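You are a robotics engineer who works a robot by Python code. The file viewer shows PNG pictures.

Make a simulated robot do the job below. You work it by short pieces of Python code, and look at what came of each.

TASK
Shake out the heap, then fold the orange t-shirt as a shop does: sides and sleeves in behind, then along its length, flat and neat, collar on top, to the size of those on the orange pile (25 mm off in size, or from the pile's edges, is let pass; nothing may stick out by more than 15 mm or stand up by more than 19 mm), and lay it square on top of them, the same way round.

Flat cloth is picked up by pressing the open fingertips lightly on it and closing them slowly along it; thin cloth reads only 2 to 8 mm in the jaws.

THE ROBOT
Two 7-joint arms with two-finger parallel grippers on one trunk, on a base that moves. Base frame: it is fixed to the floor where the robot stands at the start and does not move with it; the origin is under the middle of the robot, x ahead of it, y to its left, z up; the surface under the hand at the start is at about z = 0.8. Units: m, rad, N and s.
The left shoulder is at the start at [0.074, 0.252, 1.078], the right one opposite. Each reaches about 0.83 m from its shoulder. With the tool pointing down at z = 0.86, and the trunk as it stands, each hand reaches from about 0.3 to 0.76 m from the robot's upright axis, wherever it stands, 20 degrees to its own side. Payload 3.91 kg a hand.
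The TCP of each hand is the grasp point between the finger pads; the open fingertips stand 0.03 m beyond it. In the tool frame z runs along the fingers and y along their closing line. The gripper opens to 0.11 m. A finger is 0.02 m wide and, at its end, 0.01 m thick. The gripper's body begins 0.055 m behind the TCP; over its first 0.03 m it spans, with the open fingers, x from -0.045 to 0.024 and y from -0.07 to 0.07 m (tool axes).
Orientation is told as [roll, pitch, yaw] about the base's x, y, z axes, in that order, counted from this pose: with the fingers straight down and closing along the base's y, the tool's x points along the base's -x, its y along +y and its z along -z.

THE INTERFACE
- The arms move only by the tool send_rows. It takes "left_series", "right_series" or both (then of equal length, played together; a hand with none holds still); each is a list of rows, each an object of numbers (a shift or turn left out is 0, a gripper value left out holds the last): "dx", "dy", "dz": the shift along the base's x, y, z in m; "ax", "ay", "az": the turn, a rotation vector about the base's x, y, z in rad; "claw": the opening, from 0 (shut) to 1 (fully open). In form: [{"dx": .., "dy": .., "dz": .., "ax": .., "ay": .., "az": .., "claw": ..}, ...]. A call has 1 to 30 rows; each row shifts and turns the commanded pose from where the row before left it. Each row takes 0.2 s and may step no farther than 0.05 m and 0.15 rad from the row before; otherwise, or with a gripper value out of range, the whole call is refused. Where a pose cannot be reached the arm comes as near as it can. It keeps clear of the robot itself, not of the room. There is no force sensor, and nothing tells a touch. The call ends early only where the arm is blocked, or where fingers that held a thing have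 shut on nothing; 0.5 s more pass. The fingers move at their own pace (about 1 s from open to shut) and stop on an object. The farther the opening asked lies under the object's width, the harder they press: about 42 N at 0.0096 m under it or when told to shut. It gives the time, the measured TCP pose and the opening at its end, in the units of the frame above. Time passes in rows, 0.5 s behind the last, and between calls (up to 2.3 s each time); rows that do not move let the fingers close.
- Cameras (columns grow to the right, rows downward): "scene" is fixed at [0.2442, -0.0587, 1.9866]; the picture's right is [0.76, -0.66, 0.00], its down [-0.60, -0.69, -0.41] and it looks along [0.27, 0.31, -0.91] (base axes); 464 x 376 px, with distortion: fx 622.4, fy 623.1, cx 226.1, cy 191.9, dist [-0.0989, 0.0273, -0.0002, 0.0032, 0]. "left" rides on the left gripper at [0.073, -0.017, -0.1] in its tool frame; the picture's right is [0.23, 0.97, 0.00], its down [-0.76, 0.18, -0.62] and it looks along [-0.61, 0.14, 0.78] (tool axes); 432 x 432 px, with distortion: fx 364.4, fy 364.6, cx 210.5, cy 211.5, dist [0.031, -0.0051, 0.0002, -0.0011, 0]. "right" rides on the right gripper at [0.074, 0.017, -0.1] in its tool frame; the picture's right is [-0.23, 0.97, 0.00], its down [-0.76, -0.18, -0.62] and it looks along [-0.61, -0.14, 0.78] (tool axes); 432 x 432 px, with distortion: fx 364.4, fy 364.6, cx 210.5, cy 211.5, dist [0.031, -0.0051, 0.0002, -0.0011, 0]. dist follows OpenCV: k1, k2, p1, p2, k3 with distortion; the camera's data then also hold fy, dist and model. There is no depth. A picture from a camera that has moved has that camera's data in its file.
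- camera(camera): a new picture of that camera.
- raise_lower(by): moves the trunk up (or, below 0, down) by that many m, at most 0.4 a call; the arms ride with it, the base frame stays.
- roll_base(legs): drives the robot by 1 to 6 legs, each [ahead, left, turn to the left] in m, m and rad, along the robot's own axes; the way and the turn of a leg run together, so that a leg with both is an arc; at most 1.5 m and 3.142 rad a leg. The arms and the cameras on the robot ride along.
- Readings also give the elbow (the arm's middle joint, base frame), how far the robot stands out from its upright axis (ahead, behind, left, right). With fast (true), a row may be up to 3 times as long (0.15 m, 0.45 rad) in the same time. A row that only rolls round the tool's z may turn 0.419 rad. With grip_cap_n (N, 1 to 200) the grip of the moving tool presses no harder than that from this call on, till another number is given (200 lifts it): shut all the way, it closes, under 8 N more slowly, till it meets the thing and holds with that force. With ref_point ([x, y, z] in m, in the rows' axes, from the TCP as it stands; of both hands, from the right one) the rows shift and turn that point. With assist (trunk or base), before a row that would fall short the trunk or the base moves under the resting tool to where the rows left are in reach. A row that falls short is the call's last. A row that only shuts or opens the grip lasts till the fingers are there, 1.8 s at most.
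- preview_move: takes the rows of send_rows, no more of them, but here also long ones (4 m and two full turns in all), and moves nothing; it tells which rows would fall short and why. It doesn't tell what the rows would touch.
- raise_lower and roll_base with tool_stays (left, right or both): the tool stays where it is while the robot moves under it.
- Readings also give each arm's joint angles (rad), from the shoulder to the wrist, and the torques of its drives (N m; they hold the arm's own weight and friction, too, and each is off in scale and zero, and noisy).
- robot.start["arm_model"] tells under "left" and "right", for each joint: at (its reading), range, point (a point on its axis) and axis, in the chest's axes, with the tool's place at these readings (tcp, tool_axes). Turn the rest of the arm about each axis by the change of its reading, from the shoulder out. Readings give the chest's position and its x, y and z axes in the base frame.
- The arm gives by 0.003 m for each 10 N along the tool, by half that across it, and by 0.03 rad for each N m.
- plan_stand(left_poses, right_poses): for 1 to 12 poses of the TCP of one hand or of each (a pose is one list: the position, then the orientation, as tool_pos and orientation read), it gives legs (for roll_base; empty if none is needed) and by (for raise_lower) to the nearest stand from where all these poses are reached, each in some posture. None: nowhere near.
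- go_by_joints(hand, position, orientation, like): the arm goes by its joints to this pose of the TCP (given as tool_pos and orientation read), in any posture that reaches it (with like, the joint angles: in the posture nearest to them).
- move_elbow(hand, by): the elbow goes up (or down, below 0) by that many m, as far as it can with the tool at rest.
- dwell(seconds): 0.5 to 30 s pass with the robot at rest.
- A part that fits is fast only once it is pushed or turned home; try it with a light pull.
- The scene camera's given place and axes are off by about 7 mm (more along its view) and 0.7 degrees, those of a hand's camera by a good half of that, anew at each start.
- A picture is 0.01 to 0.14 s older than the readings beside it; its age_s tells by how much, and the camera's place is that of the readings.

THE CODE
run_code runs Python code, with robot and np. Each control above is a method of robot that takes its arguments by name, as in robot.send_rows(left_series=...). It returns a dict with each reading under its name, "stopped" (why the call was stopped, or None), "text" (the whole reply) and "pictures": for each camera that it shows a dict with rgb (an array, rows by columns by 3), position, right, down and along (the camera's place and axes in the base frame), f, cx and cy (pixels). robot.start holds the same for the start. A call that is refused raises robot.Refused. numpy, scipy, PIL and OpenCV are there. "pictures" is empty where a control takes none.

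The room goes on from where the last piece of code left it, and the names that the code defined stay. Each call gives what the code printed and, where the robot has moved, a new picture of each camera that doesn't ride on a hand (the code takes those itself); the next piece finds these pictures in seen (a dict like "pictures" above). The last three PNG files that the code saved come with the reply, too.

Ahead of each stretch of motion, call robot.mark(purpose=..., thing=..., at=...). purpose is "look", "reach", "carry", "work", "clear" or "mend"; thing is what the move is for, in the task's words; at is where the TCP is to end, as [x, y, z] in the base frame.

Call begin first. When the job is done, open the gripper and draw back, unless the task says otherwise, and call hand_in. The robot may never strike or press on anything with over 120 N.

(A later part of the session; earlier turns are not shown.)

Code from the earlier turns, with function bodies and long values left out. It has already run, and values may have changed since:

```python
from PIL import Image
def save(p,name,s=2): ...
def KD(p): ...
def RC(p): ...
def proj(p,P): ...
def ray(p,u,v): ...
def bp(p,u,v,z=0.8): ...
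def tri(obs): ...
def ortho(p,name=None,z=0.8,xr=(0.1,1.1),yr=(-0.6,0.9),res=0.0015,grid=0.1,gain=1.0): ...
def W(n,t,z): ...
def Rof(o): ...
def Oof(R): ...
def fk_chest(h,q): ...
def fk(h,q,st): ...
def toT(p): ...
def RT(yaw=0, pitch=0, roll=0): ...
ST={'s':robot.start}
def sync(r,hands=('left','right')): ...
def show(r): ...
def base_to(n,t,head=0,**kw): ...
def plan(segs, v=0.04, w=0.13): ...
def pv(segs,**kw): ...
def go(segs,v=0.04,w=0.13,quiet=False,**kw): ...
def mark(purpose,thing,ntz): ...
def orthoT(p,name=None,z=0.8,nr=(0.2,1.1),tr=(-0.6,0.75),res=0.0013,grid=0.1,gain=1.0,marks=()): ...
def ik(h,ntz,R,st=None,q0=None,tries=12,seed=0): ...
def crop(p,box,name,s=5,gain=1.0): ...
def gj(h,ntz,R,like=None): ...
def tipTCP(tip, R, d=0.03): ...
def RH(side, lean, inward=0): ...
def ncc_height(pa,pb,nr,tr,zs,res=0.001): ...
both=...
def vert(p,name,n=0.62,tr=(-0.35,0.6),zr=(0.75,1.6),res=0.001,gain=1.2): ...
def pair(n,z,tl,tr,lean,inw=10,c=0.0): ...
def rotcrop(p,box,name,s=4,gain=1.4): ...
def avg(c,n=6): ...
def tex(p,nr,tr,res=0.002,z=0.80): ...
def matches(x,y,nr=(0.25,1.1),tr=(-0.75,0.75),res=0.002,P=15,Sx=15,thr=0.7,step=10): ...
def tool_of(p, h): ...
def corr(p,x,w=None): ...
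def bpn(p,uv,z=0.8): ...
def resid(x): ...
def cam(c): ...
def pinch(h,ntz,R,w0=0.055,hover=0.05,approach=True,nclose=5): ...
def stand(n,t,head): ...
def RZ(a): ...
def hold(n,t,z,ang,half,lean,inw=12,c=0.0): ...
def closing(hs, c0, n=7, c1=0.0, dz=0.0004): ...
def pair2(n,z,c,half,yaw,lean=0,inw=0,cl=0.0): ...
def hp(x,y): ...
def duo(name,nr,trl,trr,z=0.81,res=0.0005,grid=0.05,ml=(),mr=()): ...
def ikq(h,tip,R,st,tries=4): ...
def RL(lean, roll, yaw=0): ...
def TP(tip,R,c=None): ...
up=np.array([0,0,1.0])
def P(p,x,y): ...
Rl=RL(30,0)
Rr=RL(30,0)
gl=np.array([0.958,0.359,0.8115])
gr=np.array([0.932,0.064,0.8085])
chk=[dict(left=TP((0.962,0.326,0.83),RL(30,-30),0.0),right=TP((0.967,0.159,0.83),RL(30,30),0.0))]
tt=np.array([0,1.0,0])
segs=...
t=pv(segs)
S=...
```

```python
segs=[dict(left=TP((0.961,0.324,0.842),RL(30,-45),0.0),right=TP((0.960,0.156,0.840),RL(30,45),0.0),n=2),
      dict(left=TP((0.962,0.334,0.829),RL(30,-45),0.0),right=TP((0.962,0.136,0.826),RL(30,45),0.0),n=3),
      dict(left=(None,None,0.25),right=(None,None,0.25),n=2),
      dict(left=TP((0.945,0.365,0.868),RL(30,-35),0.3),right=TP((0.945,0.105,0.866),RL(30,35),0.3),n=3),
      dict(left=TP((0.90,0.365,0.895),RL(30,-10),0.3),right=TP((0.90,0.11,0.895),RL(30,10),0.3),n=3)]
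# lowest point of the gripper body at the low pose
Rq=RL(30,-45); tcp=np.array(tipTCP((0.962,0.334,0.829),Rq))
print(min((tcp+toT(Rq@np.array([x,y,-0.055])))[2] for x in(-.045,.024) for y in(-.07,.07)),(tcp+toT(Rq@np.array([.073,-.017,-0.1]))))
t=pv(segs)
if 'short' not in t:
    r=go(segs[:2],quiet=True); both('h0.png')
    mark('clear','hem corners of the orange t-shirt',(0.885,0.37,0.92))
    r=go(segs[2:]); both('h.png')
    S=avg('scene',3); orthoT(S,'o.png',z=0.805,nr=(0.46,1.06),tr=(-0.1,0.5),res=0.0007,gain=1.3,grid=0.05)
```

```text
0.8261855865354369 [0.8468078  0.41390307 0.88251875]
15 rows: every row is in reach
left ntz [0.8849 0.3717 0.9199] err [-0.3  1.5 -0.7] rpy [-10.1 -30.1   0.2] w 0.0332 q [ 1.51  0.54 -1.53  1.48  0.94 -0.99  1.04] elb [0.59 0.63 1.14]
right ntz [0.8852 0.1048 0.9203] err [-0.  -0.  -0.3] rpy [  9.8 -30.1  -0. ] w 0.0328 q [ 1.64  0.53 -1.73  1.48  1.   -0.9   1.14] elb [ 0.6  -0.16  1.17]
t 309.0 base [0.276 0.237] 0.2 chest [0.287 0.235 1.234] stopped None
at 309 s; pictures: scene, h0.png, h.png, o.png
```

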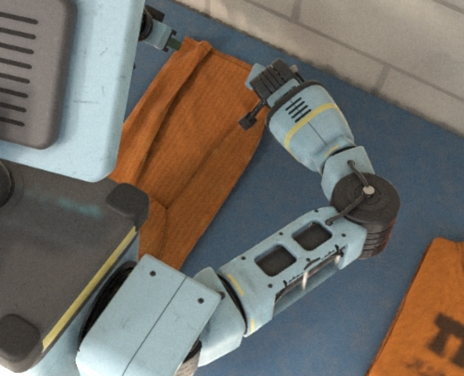

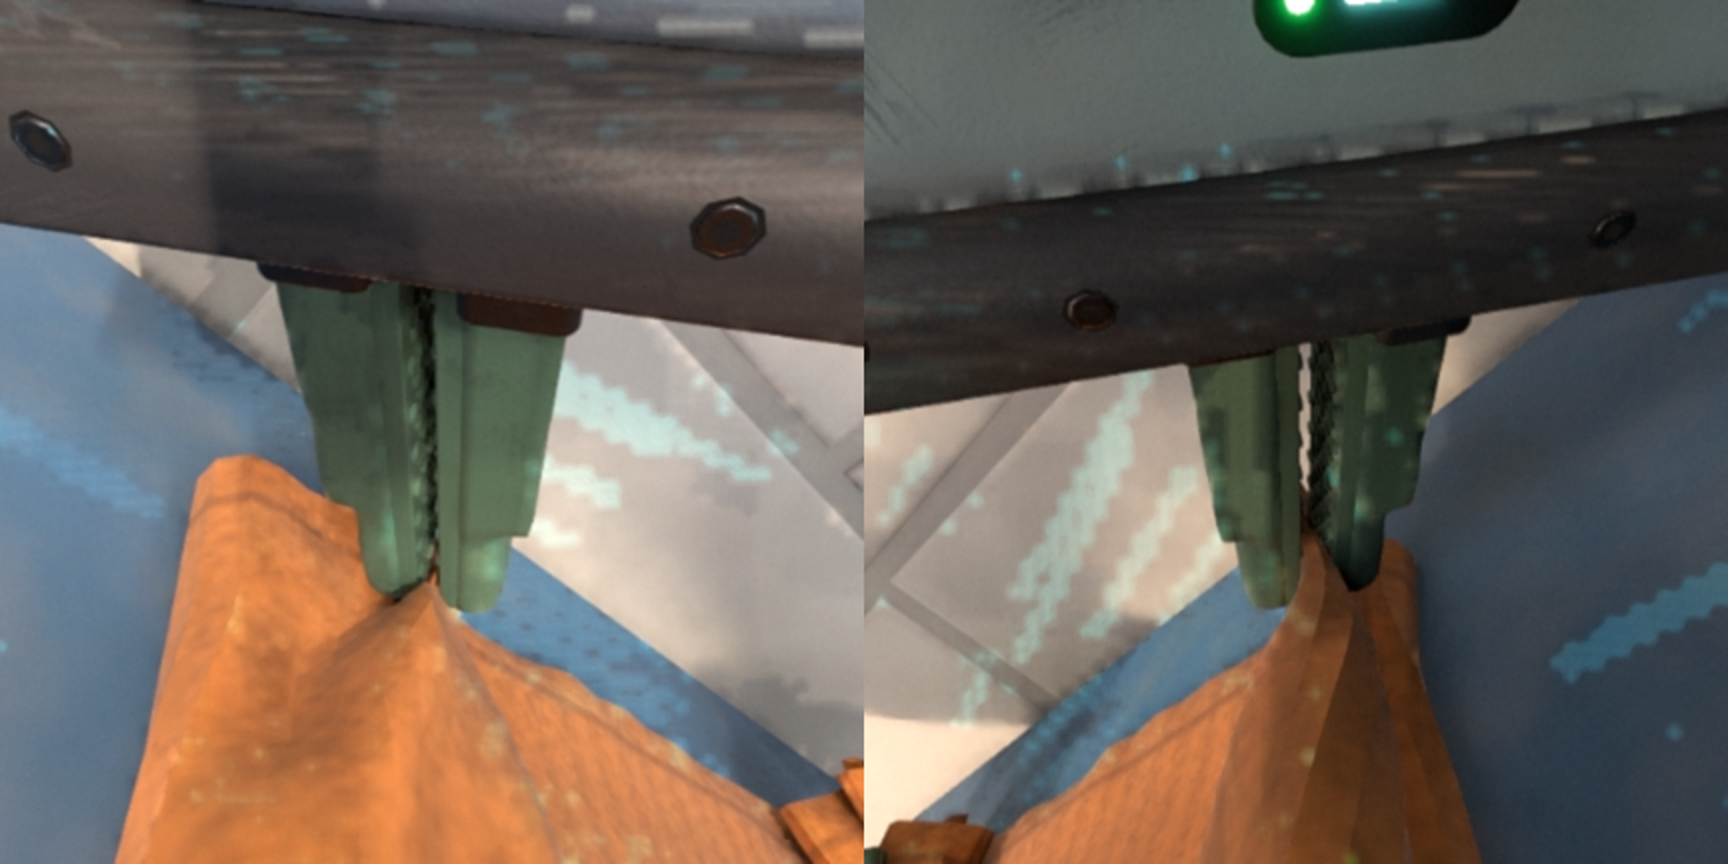

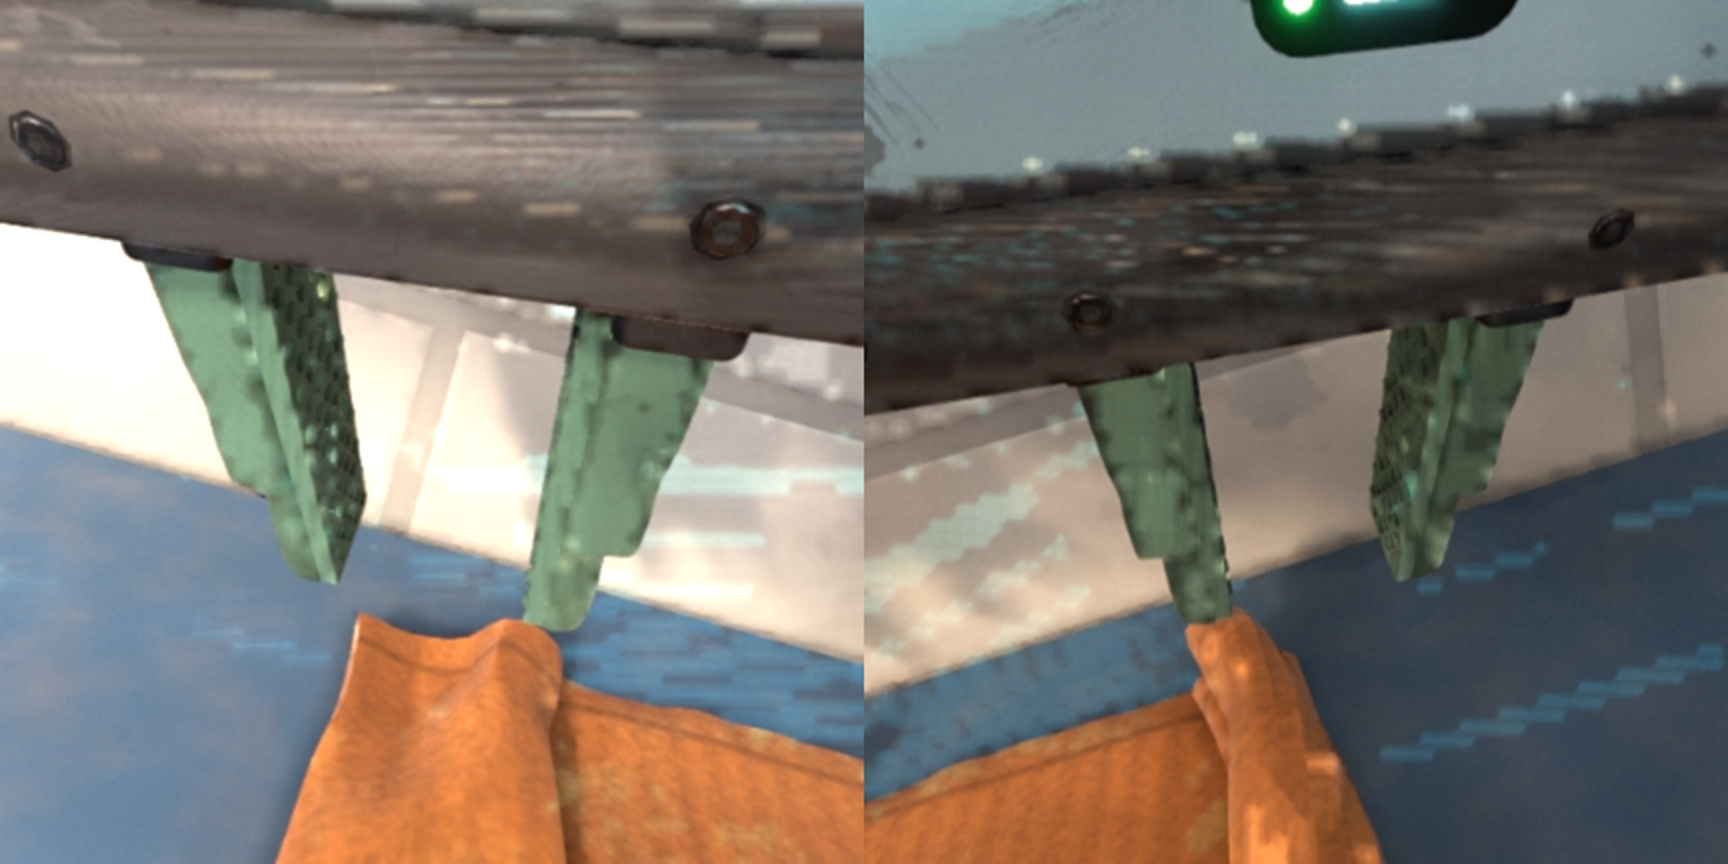

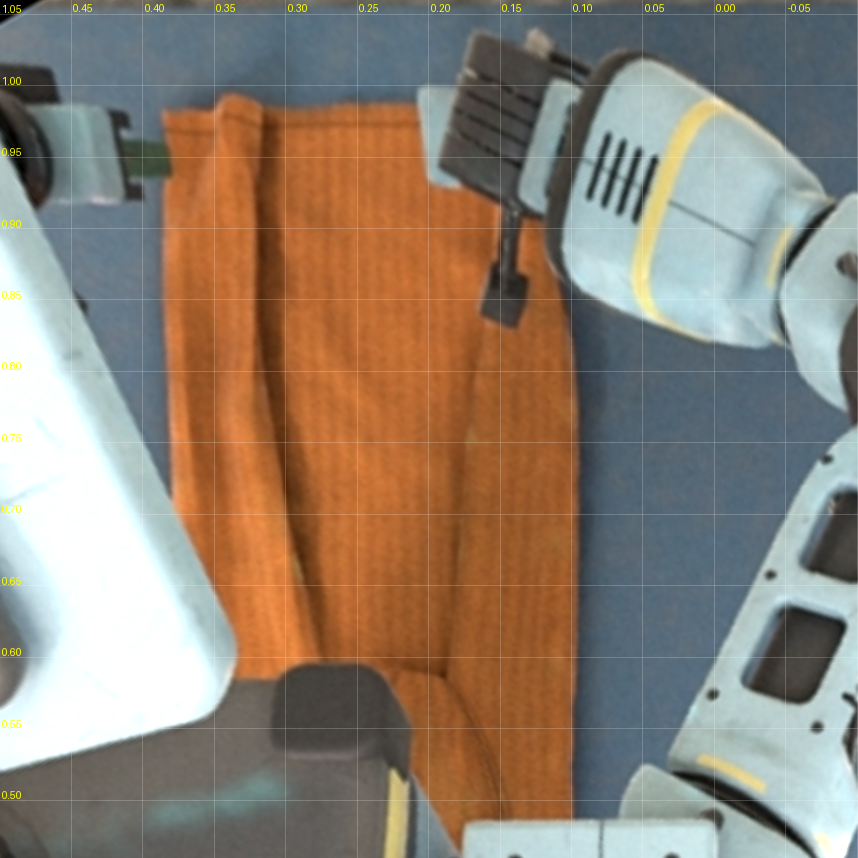

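```python
Rr_=avg('right',4); Ll_=avg('left',4)
a=np.hstack([Ll_['rgb'][::-1,::-1][250:,100:340],Rr_['rgb'][::-1,::-1][250:,90:330]]).astype(float)
a[:,240:]*=1.4
Image.fromarray(np.clip(a,0,255).astype(np.uint8)).resize((1920,728),Image.BICUBIC).save('z.png')
```

```text
at 309 s; pictures: z.png
```

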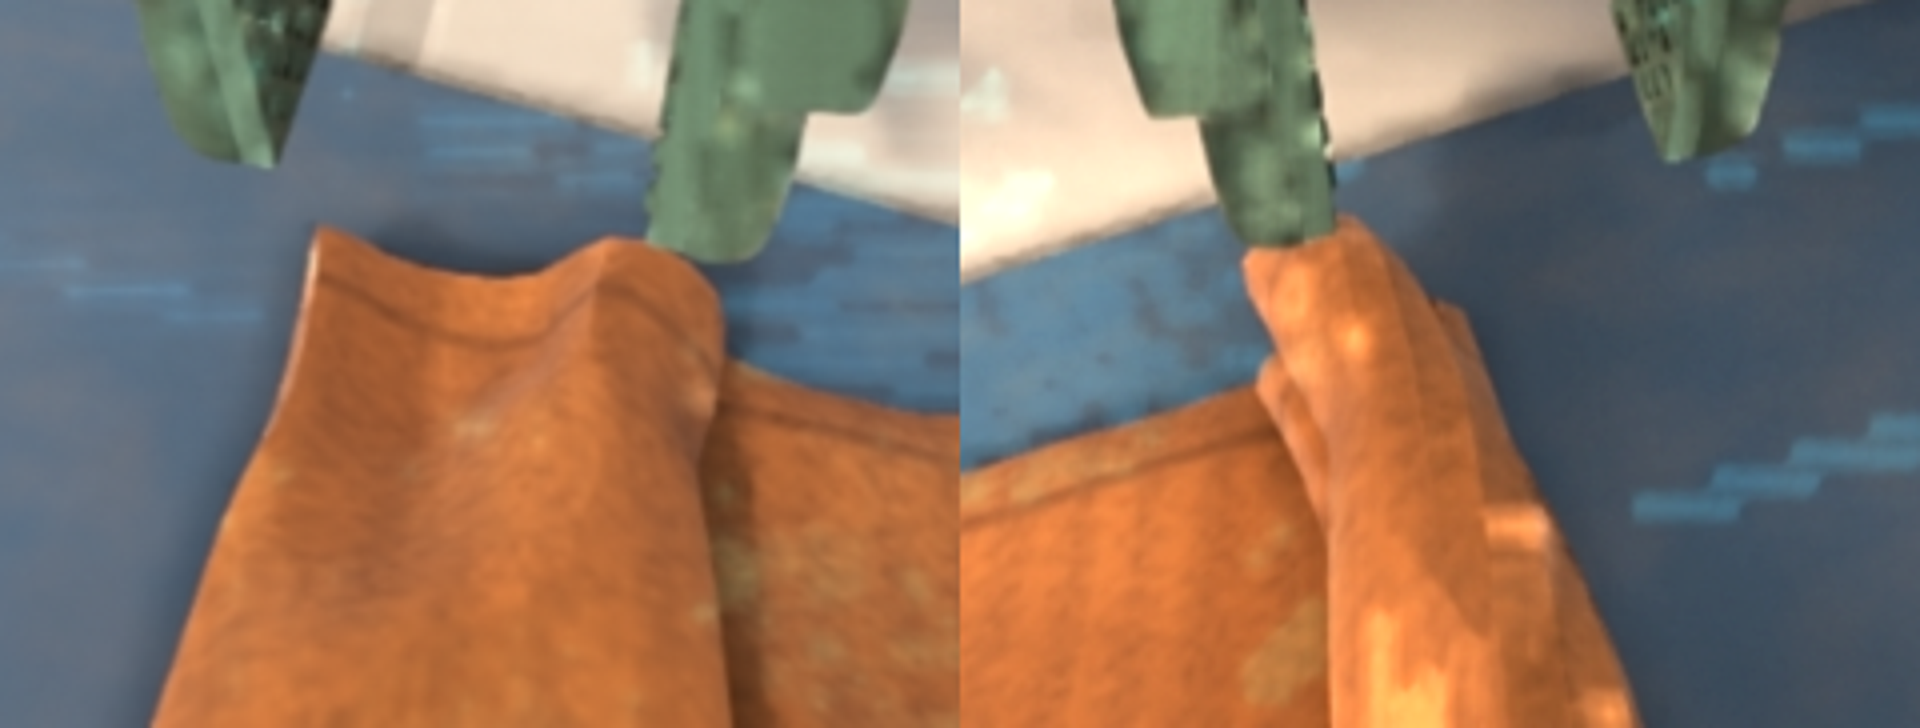

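```python
L=Ll_; R=Rr_
duo('d.png',(0.86,1.04),(0.24,0.44),(0.04,0.24),z=0.81,res=0.0003,grid=0.02)
def RD(side,alpha,lam,tilt=0):
    # closing axis at alpha deg from n (outward diagonal), fingers leaning inward/forward by lam about it; tilt raises the far finger
    s=1 if side=='left' else -1
    return RT(s*(alpha-90),-lam,s*tilt)
for a,l,ti in((0,0,0),(40,35,0),(0,30,8)):
    print(a,l,ti,toT(RD('left',a,l,ti)[:,2]).round(2),toT(RD('left',a,l,ti)[:,1]).round(2),toT(RD('right',a,l,ti)[:,2]).round(2),toT(RD('right',a,l,ti)[:,1]).round(2))
for nb in (0.276,0.30):
    st=stand(nb,0.24,0)
    for a,l,ti,v in((0,0,5,0.10),(0,30,8,0.10),(0,40,10,0.10),(20,35,8,0.11),(30,35,6,0.12),(45,35,5,0.125)):
        print(nb,a,l,ti,ikq('left',(0.978,0.24+v,0.806),RD('left',a,l,ti),st,tries=3))
pl=[list(map(float,W(*tipTCP((0.978,0.34,0.806),RD('left',0,20,5)))))+list(map(float,Oof(RD('left',0,20,5))))]
pr=[list(map(float,W(*tipTCP((0.978,0.14,0.806),RD('right',0,20,5)))))+list(map(float,Oof(RD('right',0,20,5))))]
print(robot.plan_stand(left_poses=pl,right_poses=pr)['text'])
print(robot.start['text'][:1500])
```

```text
0 0 0 [ 0.  0. -1.] [1. 0. 0.] [ 0.  0. -1.] [-1.  0.  0.]
40 35 0 [ 0.37 -0.44 -0.82] [0.77 0.64 0.  ] [ 0.37  0.44 -0.82] [-0.77  0.64 -0.  ]
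0 30 8 [ 0.14 -0.5  -0.86] [0.99 0.07 0.12] [ 0.14  0.5  -0.86] [-0.99  0.07 -0.12]
0.276 0 0 5 None
0.276 0 30 8 None
0.276 0 40 10 None
0.276 20 35 8 None
0.276 30 35 6 (np.float64(0.42), [1.32, 0.13, -0.97, 0.45, 1.35, -0.85, -0.99])
0.276 45 35 5 (np.float64(0.63), [1.27, 0.23, -1.09, 0.72, 1.14, -0.77, -0.43])
0.3 0 0 5 None
0.3 0 30 8 None
0.3 0 40 10 None
0.3 20 35 8 (np.float64(0.61), [1.26, 0.21, -0.99, 0.65, 1.36, -0.9, -1.04])
0.3 30 35 6 (np.float64(0.67), [1.23, 0.27, -1.03, 0.77, 1.27, -0.86, -0.77])
0.3 45 35 5 (np.float64(0.72), [1.21, 0.32, -1.09, 0.94, 1.04, -0.8, -0.28])
legs: []
by: -0.3
time: 0.0
left_tool_pos: [0.3536, 0.4016, 1.0764]
left_orientation: [-0.003, 0.005, 0.002]
left_width: 0.11
left_joint angles: [0.504, 1.868, 0.494, 2.107, 2.072, -1.785, 0.672]
left_joint torques: [7.01, 11.57, 6.2, -2.78, 0.01, -0.1, -0.02]
left_elbow: [0.105, 0.5658, 1.1879]
right_tool_pos: [0.362, 0.0482, 1.0453]
right_orientation: [-0.006, 0.0, 0.005]
right_width: 0.11
right_joint angles: [2.421, 0.094, -1.381, 1.801, 1.92, -1.71, 1.756]
right_joint torques: [16.53, 2.52, 7.27, -2.99, 0.07, -0.24, -0.04]
right_elbow: [0.391, -0.254, 1.1839]
trunk travel left (down, up): [-0.342, 0.172]
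robot x, y, heading: [-0.003, 0.0001, -0.0]
stands out: [0.46, 0.31, 0.64, 0.32]
chest position: [0.0572, -0.0, 1.0889]
chest axes: [[0.855, 0.0, -0.5186], [0.0, 1.0, 0.0], [0.5186, 0.0, 0.855]]
at 309 s; pictures: scene, d.png
```

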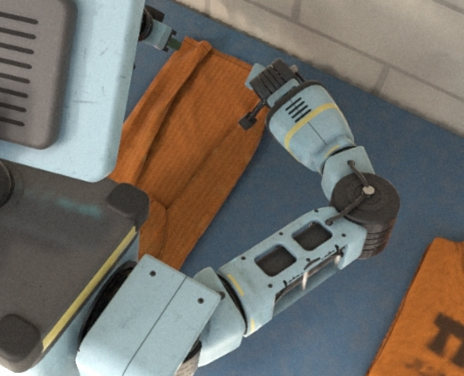

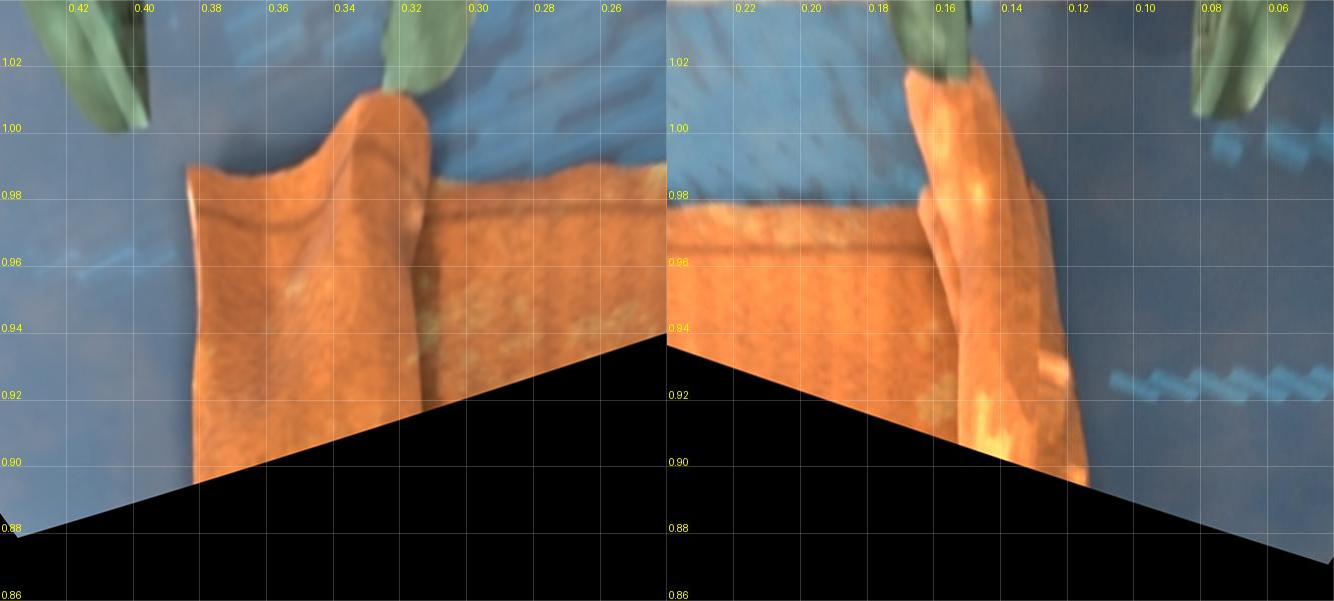

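```python
mark('work','orange t-shirt: smooth the folded-in sides',(0.97,0.33,0.845))
Rr=RL(28,4)
segs=[dict(left=TP((0.70,0.312,0.862),RL(8,-8),0.0),right=TP((0.935,0.135,0.868),Rr,0.36),n=5),
      dict(left=TP((0.705,0.310,0.8155),RL(8,-8),0.0),right=TP((0.947,0.139,0.845),Rr,0.36),n=2),
      dict(left=TP((0.80,0.326,0.8155),RL(14,-8),0.0),right=TP((0.947,0.139,0.822),Rr,0.36),n=4),
      dict(left=TP((0.90,0.327,0.8165),RL(22,-8),0.0),right=(None,None,(0.36,0.0)),n=4),
      dict(left=TP((0.968,0.326,0.817),RL(28,-8),0.0),right=(None,None,0.0),n=3)]
t=pv(segs)
if 'short' not in t:
    r=go(segs); both('h.png')
    S=avg('scene',3); orthoT(S,'o.png',z=0.805,nr=(0.46,1.06),tr=(-0.1,0.5),res=0.0007,gain=1.3,grid=0.05)
```

```text
18 rows: every row is in reach
left ntz [0.9539 0.3309 0.8433] err [-0.2  0.7  0.1] rpy [ -7.9 -27.8  -0.2] w 0.0 q [ 1.44  0.16 -1.52  0.78  1.07 -0.83  0.72] elb [0.61 0.51 1.1 ]
right ntz [0.9326 0.1367 0.848 ] err [-0.4 -0.2 -0.4] rpy [  4.  -28.2   0.1] w 0.0048 q [ 1.54  0.22 -1.76  0.98  1.07 -0.84  1.  ] elb [ 0.62 -0.06  1.13]
t 313.1 base [0.276 0.237] 0.2 chest [0.288 0.235 1.234] stopped None
at 313 s; pictures: scene, h.png, o.png
```

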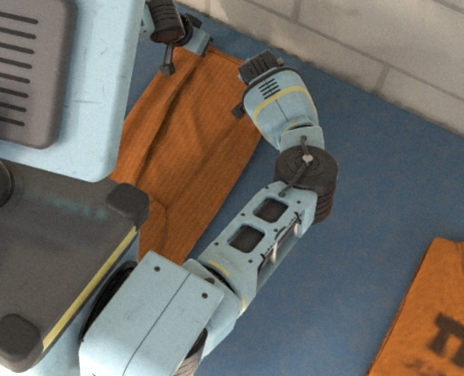

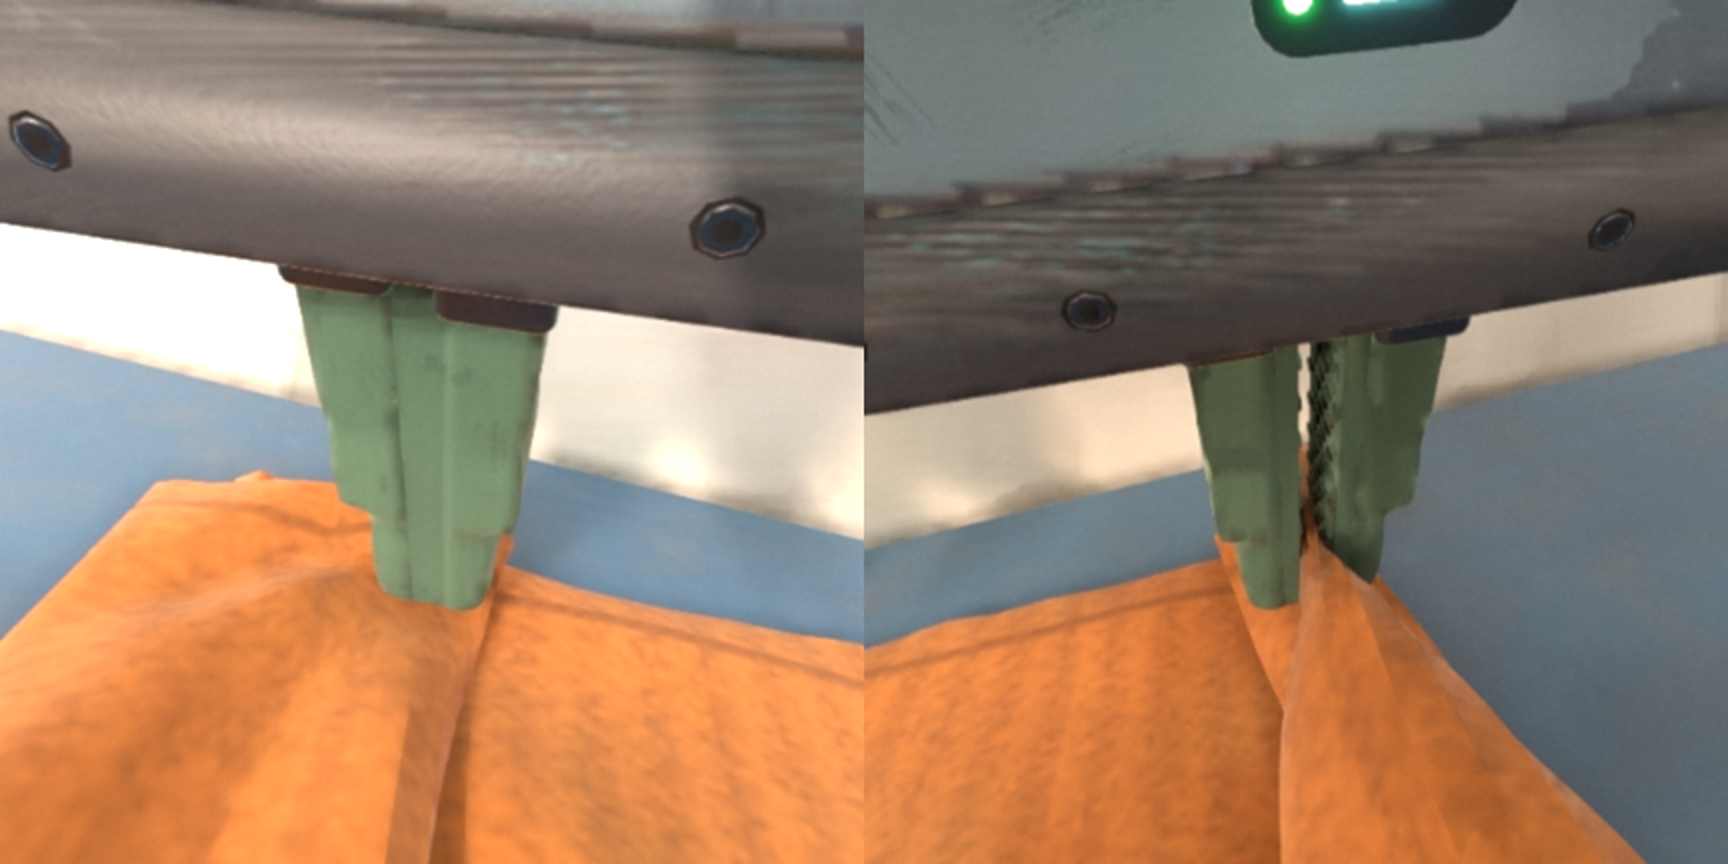

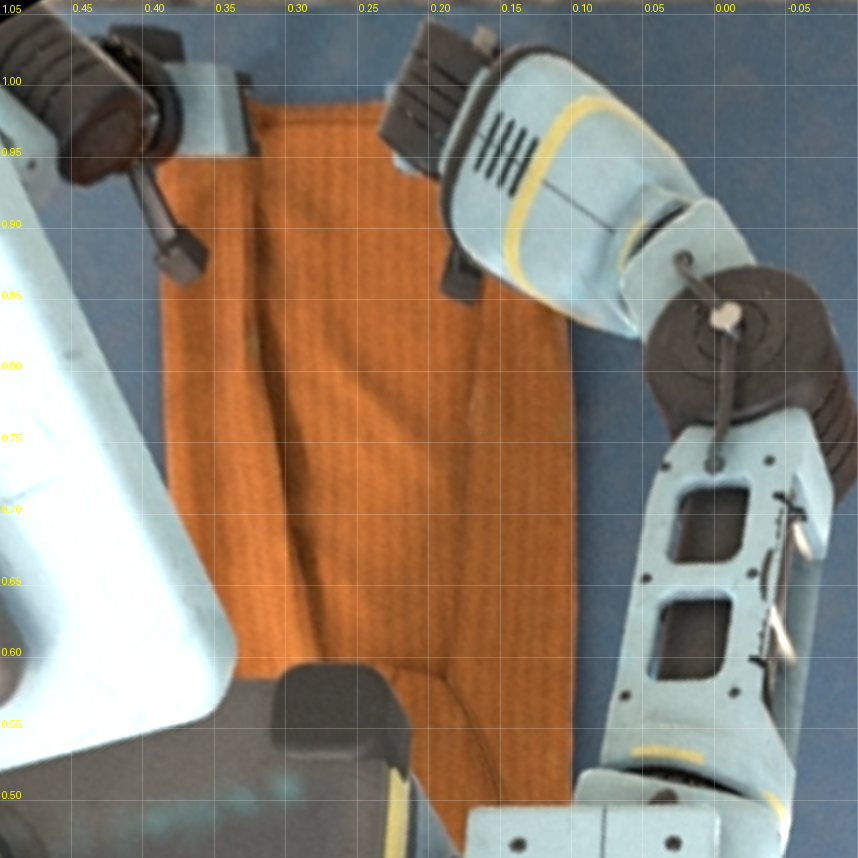

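```python
Rr=RL(28,0); Rl=RL(28,-8)
segs=[dict(left=TP((0.968,0.314,0.816),Rl,0.0),right=TP((0.948,0.126,0.8095),Rr,0.0),n=3),
      dict(left=TP((0.968,0.298,0.816),Rl,0.0),right=TP((0.948,0.160,0.8085),Rr,(0.05,0.62)),n=5),
      dict(left=TP((0.95,0.31,0.855),Rl,0.0),right=TP((0.94,0.16,0.85),Rr,0.62),n=2)]
s2=[dict(left=TP((0.93,0.40,0.875),RD('left',60,32,0),0.4),right=TP((0.93,0.08,0.875),RD('right',60,32,0),0.4),n=4)]
t=pv(segs+s2)
if 'short' not in t:
    r=go(segs,quiet=True)
    mark('reach','hem of the orange t-shirt, all layers',(0.92,0.41,0.90))
    r=go(s2); both('h.png')
    S=avg('scene',3); orthoT(S,'o.png',z=0.805,nr=(0.46,1.06),tr=(-0.1,0.5),res=0.0007,gain=1.3,grid=0.05)
    duo('d.png',(0.86,1.04),(0.24,0.44),(0.04,0.24),z=0.81,res=0.0003,grid=0.02)
```

```text
15 rows: every row is in reach
left ntz [0.9163 0.4086 0.8995] err [ 0.1  0.7 -0.9] rpy [ -0.1 -31.9 -30.1] w 0.0442 q [ 1.51  0.56 -1.55  1.27  1.2  -0.81  0.28] elb [0.59 0.64 1.13]
right ntz [0.916  0.0716 0.9008] err [-0.2 -0.4  0.4] rpy [ -0.3 -32.1  30.4] w 0.044 q [ 1.64  0.54 -1.78  1.28  1.28 -0.7   0.38] elb [ 0.6  -0.16  1.16]
t 316.9 base [0.276 0.237] 0.2 chest [0.287 0.235 1.234] stopped None
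at 317 s; pictures: scene, h.png, o.png, d.png
```

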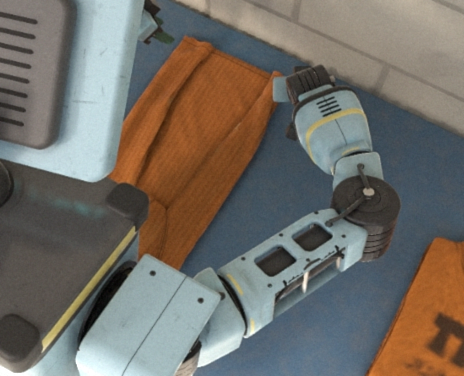

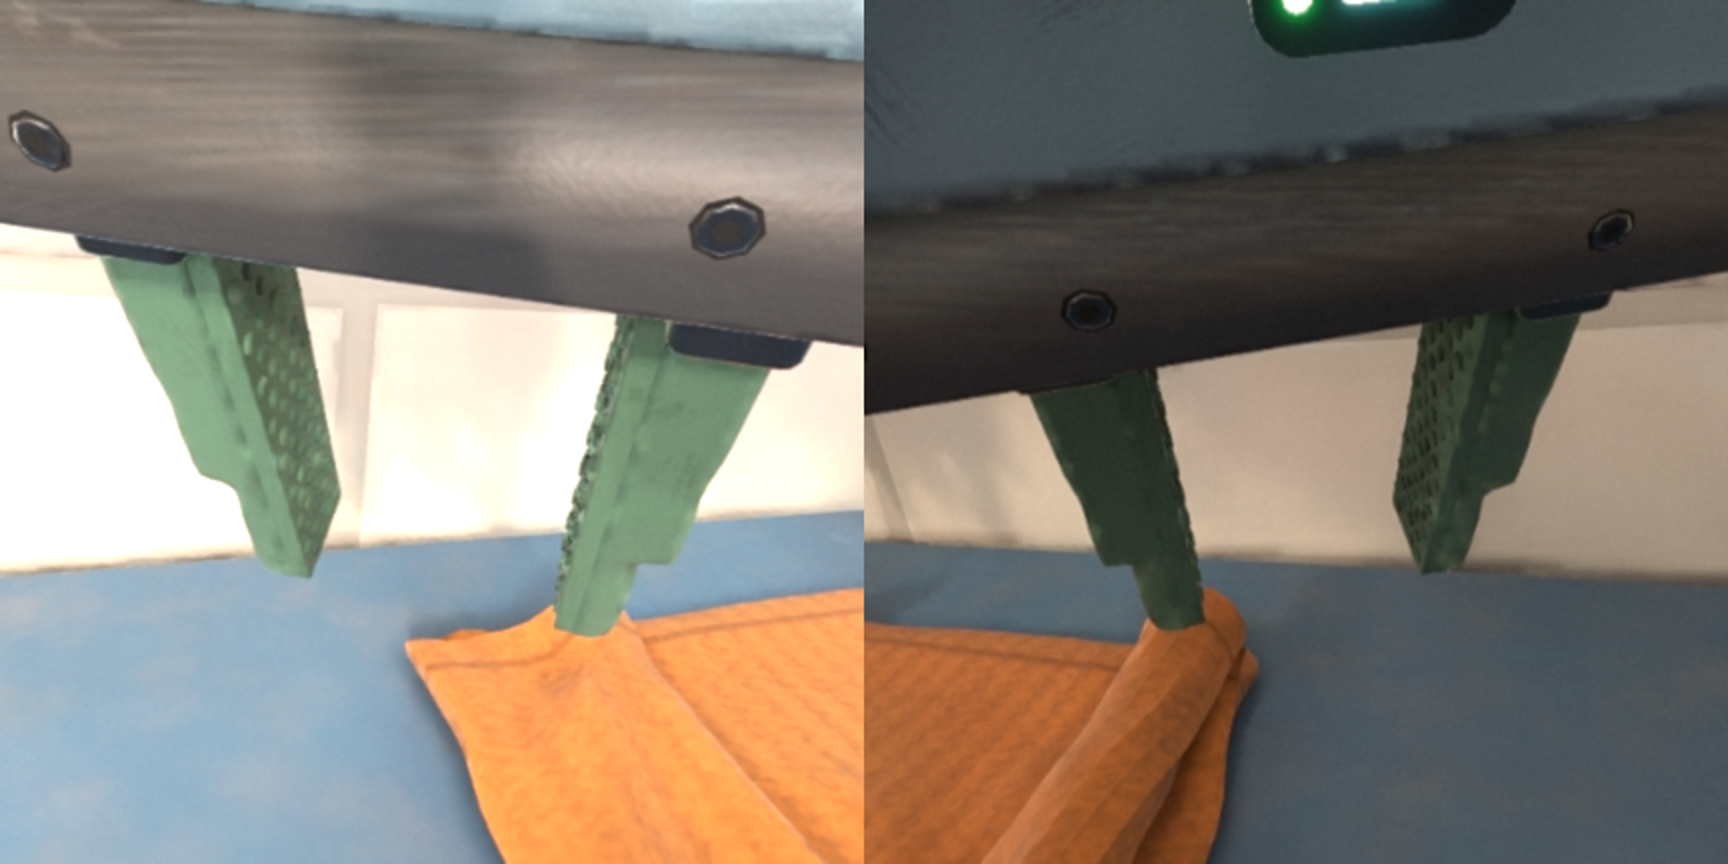

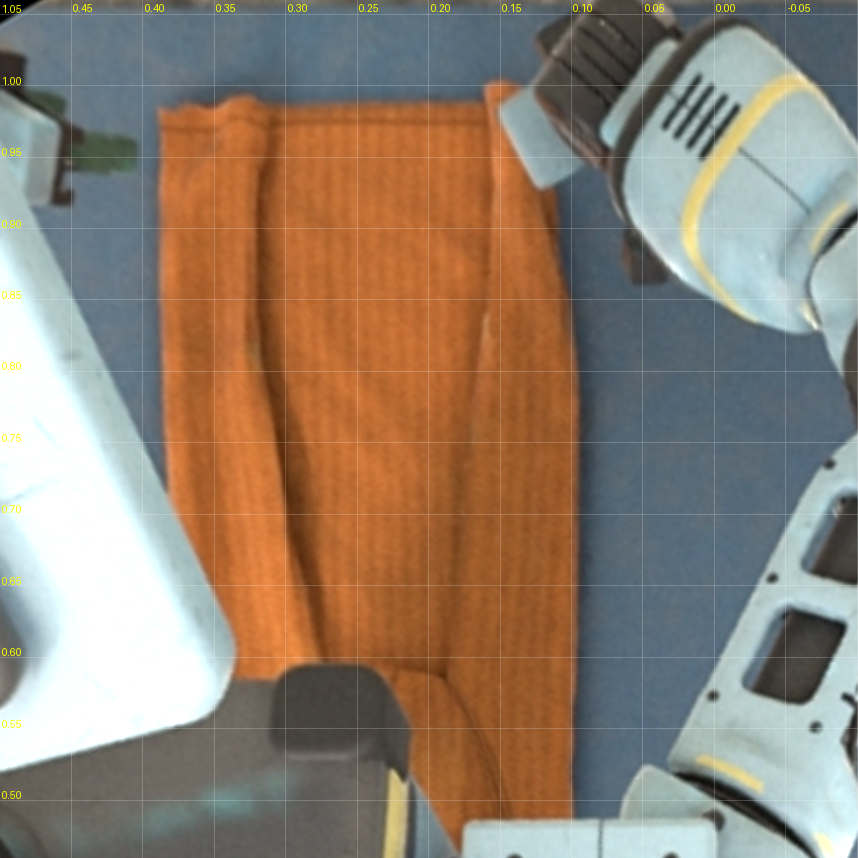

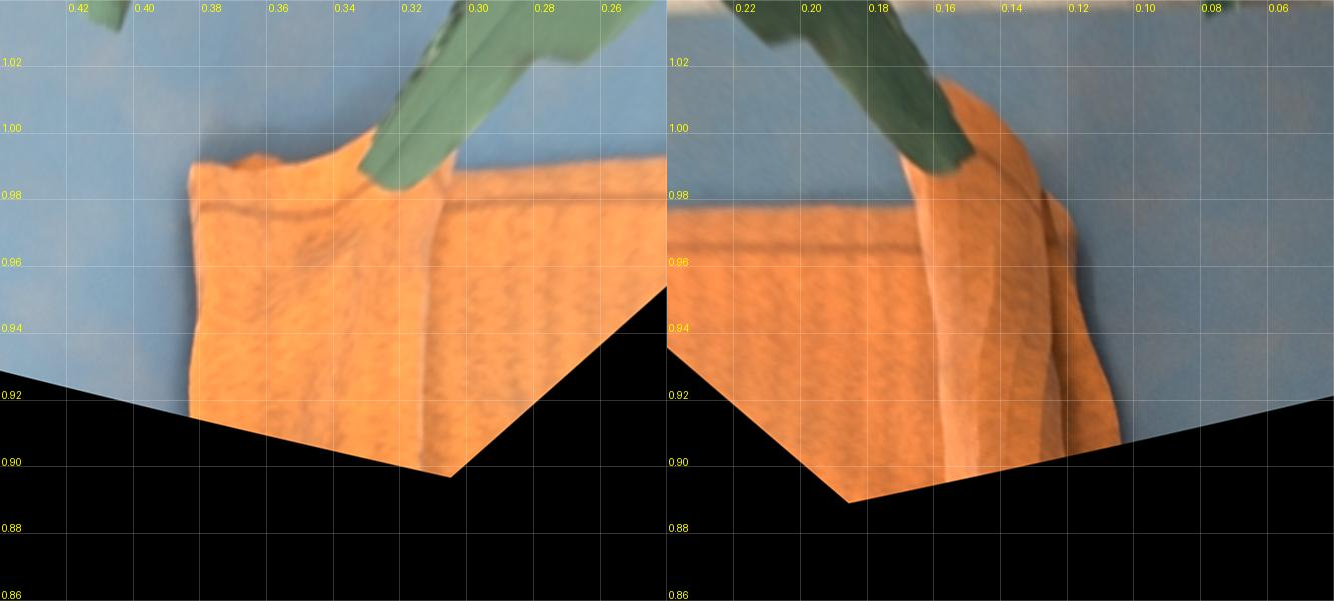

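```python
mark('mend','orange t-shirt: pleat in the right flap',(0.945,0.163,0.835))
Rr=RL(30,0); gr=np.array([0.958,0.166,0.8068])
segs=[dict(right=TP(gr+0.04*up,Rr,0.36),n=4),dict(right=TP(gr,Rr,0.36),n=3)]
t=pv(segs)
if 'short' not in t:
    r=go(segs); both('h.png')
```

```text
8 rows: every row is in reach
left ntz [0.9163 0.4088 0.9004] err [ 0.   0.8 -0. ] rpy [ -0.1 -31.9 -30. ] w 0.0442 q [ 1.51  0.56 -1.55  1.27  1.2  -0.81  0.29] elb [0.59 0.64 1.13]
right ntz [0.9428 0.1656 0.8355] err [-0.2 -0.4  2.7] rpy [ -0.2 -30.2   0.2] w 0.04 q [ 1.51  0.07 -1.78  0.78  1.01 -0.85  1.02] elb [ 0.62 -0.01  1.12]
t 318.9 base [0.276 0.237] 0.2 chest [0.287 0.235 1.234] stopped None
at 319 s; pictures: scene, h.png
```

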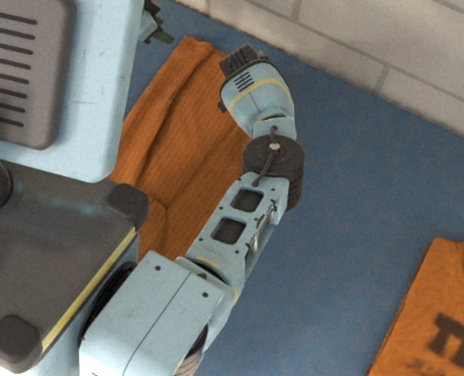

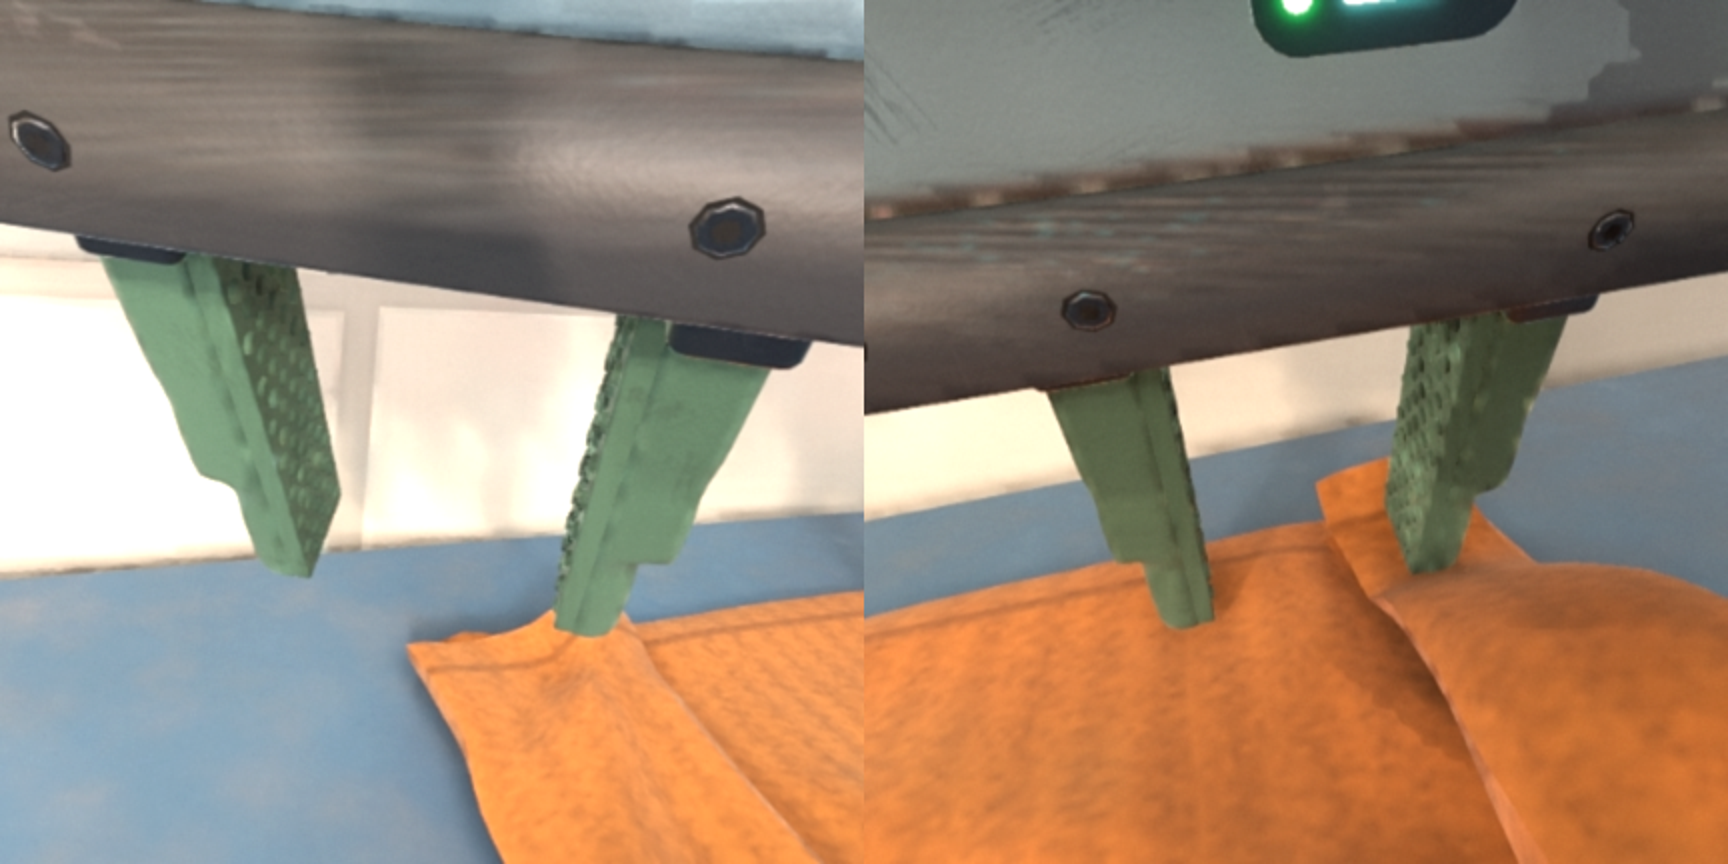

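```python
Rr=RL(30,-5)
segs=[dict(right=TP((0.958,0.166,0.8060),Rr,0.36),n=1),
      dict(right=TP((0.958,0.1475,0.8070),Rr,(0.36,0.0)),n=4),
      dict(right=(None,None,0.0),n=2),
      dict(right=TP((0.959,0.158,0.832),Rr,0.0),n=2)]
t=pv(segs)
if 'short' not in t:
    r=go(segs); both('h.png')
```

```text
9 rows: every row is in reach
left ntz [0.9168 0.409  0.9007] err [0.5 1.1 0.3] rpy [ -0.1 -31.9 -30. ] w 0.0442 q [ 1.51  0.56 -1.55  1.27  1.2  -0.81  0.29] elb [0.59 0.64 1.13]
right ntz [0.9442 0.1607 0.8587] err [0.1 0.  0.8] rpy [ -5.  -29.7  -0. ] w 0.0 q [ 1.57  0.06 -1.82  0.81  1.03 -0.96  1.07] elb [ 0.63 -0.01  1.13]
t 321.1 base [0.276 0.237] 0.2 chest [0.288 0.235 1.233] stopped None
at 321 s; pictures: scene, h.png
```

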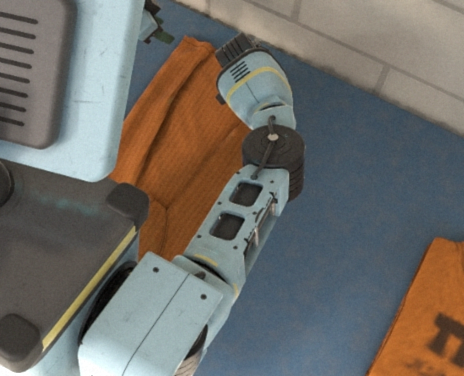

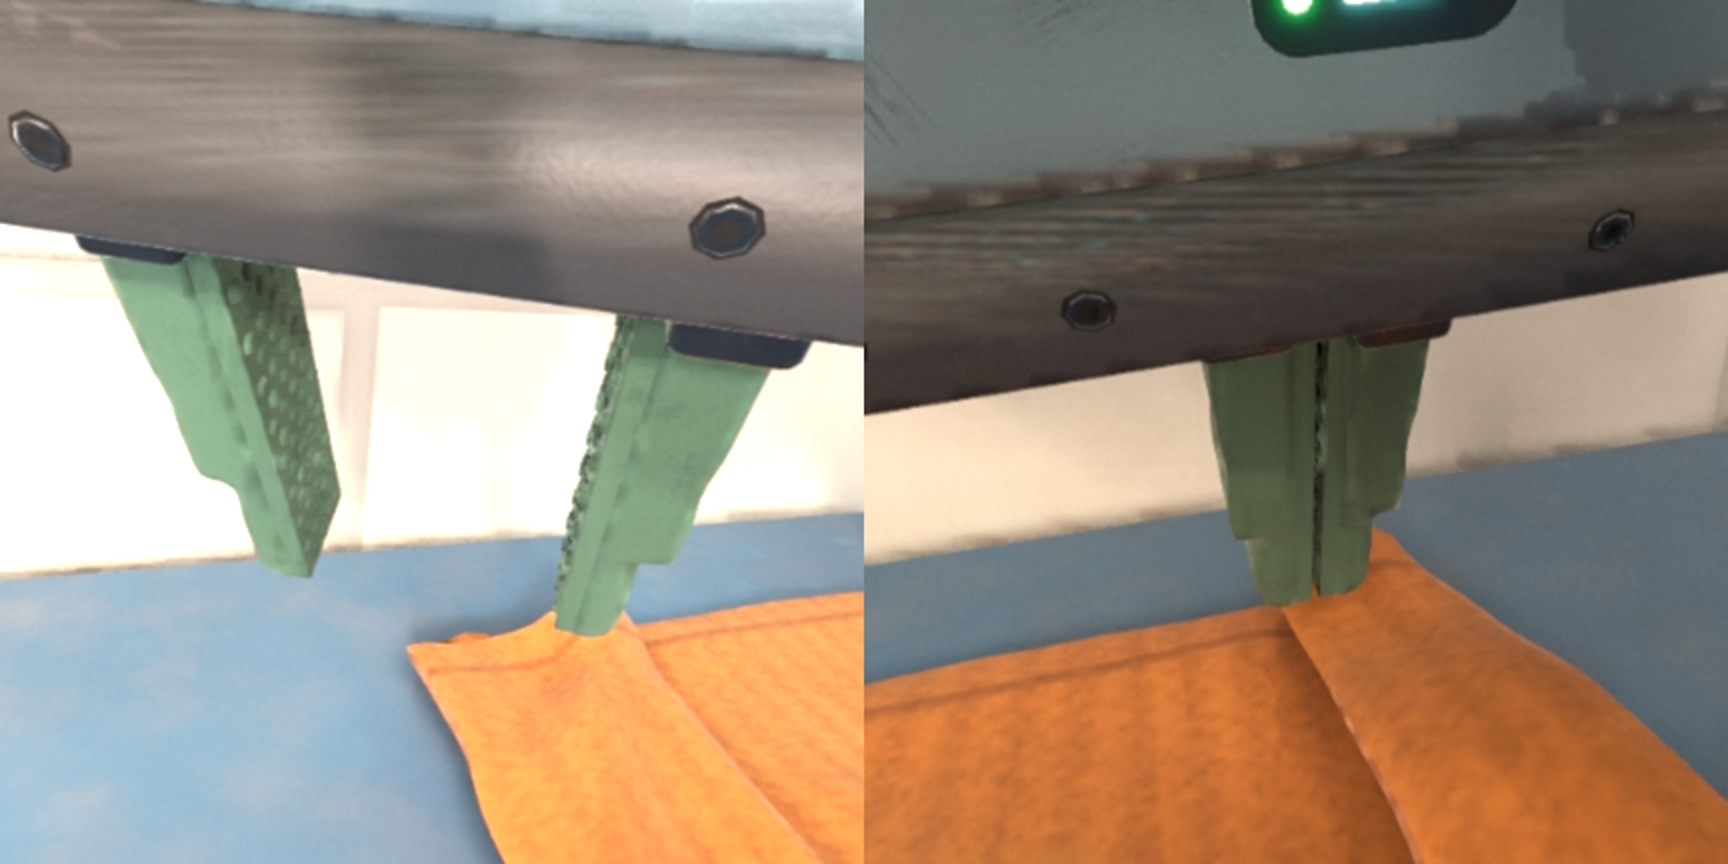

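```python
R=avg('right',3); print(toT(np.array(R['position'])))
orthoT(R,'d.png',z=0.815,nr=(0.86,1.04),tr=(0.06,0.26),res=0.0002,gain=1.5,grid=0.02)
S=avg('scene',3); orthoT(S,'o.png',z=0.805,nr=(0.46,1.06),tr=(-0.1,0.5),res=0.0007,gain=1.3,grid=0.05)
for ro in (-15,-25,-35):
    print(ro,ikq('right',(0.945,0.16,0.812),RL(30,ro),ST['s'],tries=3),ikq('right',(0.945,0.20,0.82),RL(30,ro),ST['s'],tries=3))
```

```text
[0.82684164 0.18748825 0.91016506]
-15 (np.float64(0.33), [1.36, -0.07, -1.38, 0.66, 0.51, -1.19, 1.0]) (np.float64(0.17), [1.39, -0.23, -1.39, 0.44, 0.53, -1.14, 0.98])
-25 None None
-35 None None
at 321 s; pictures: d.png, o.png
```

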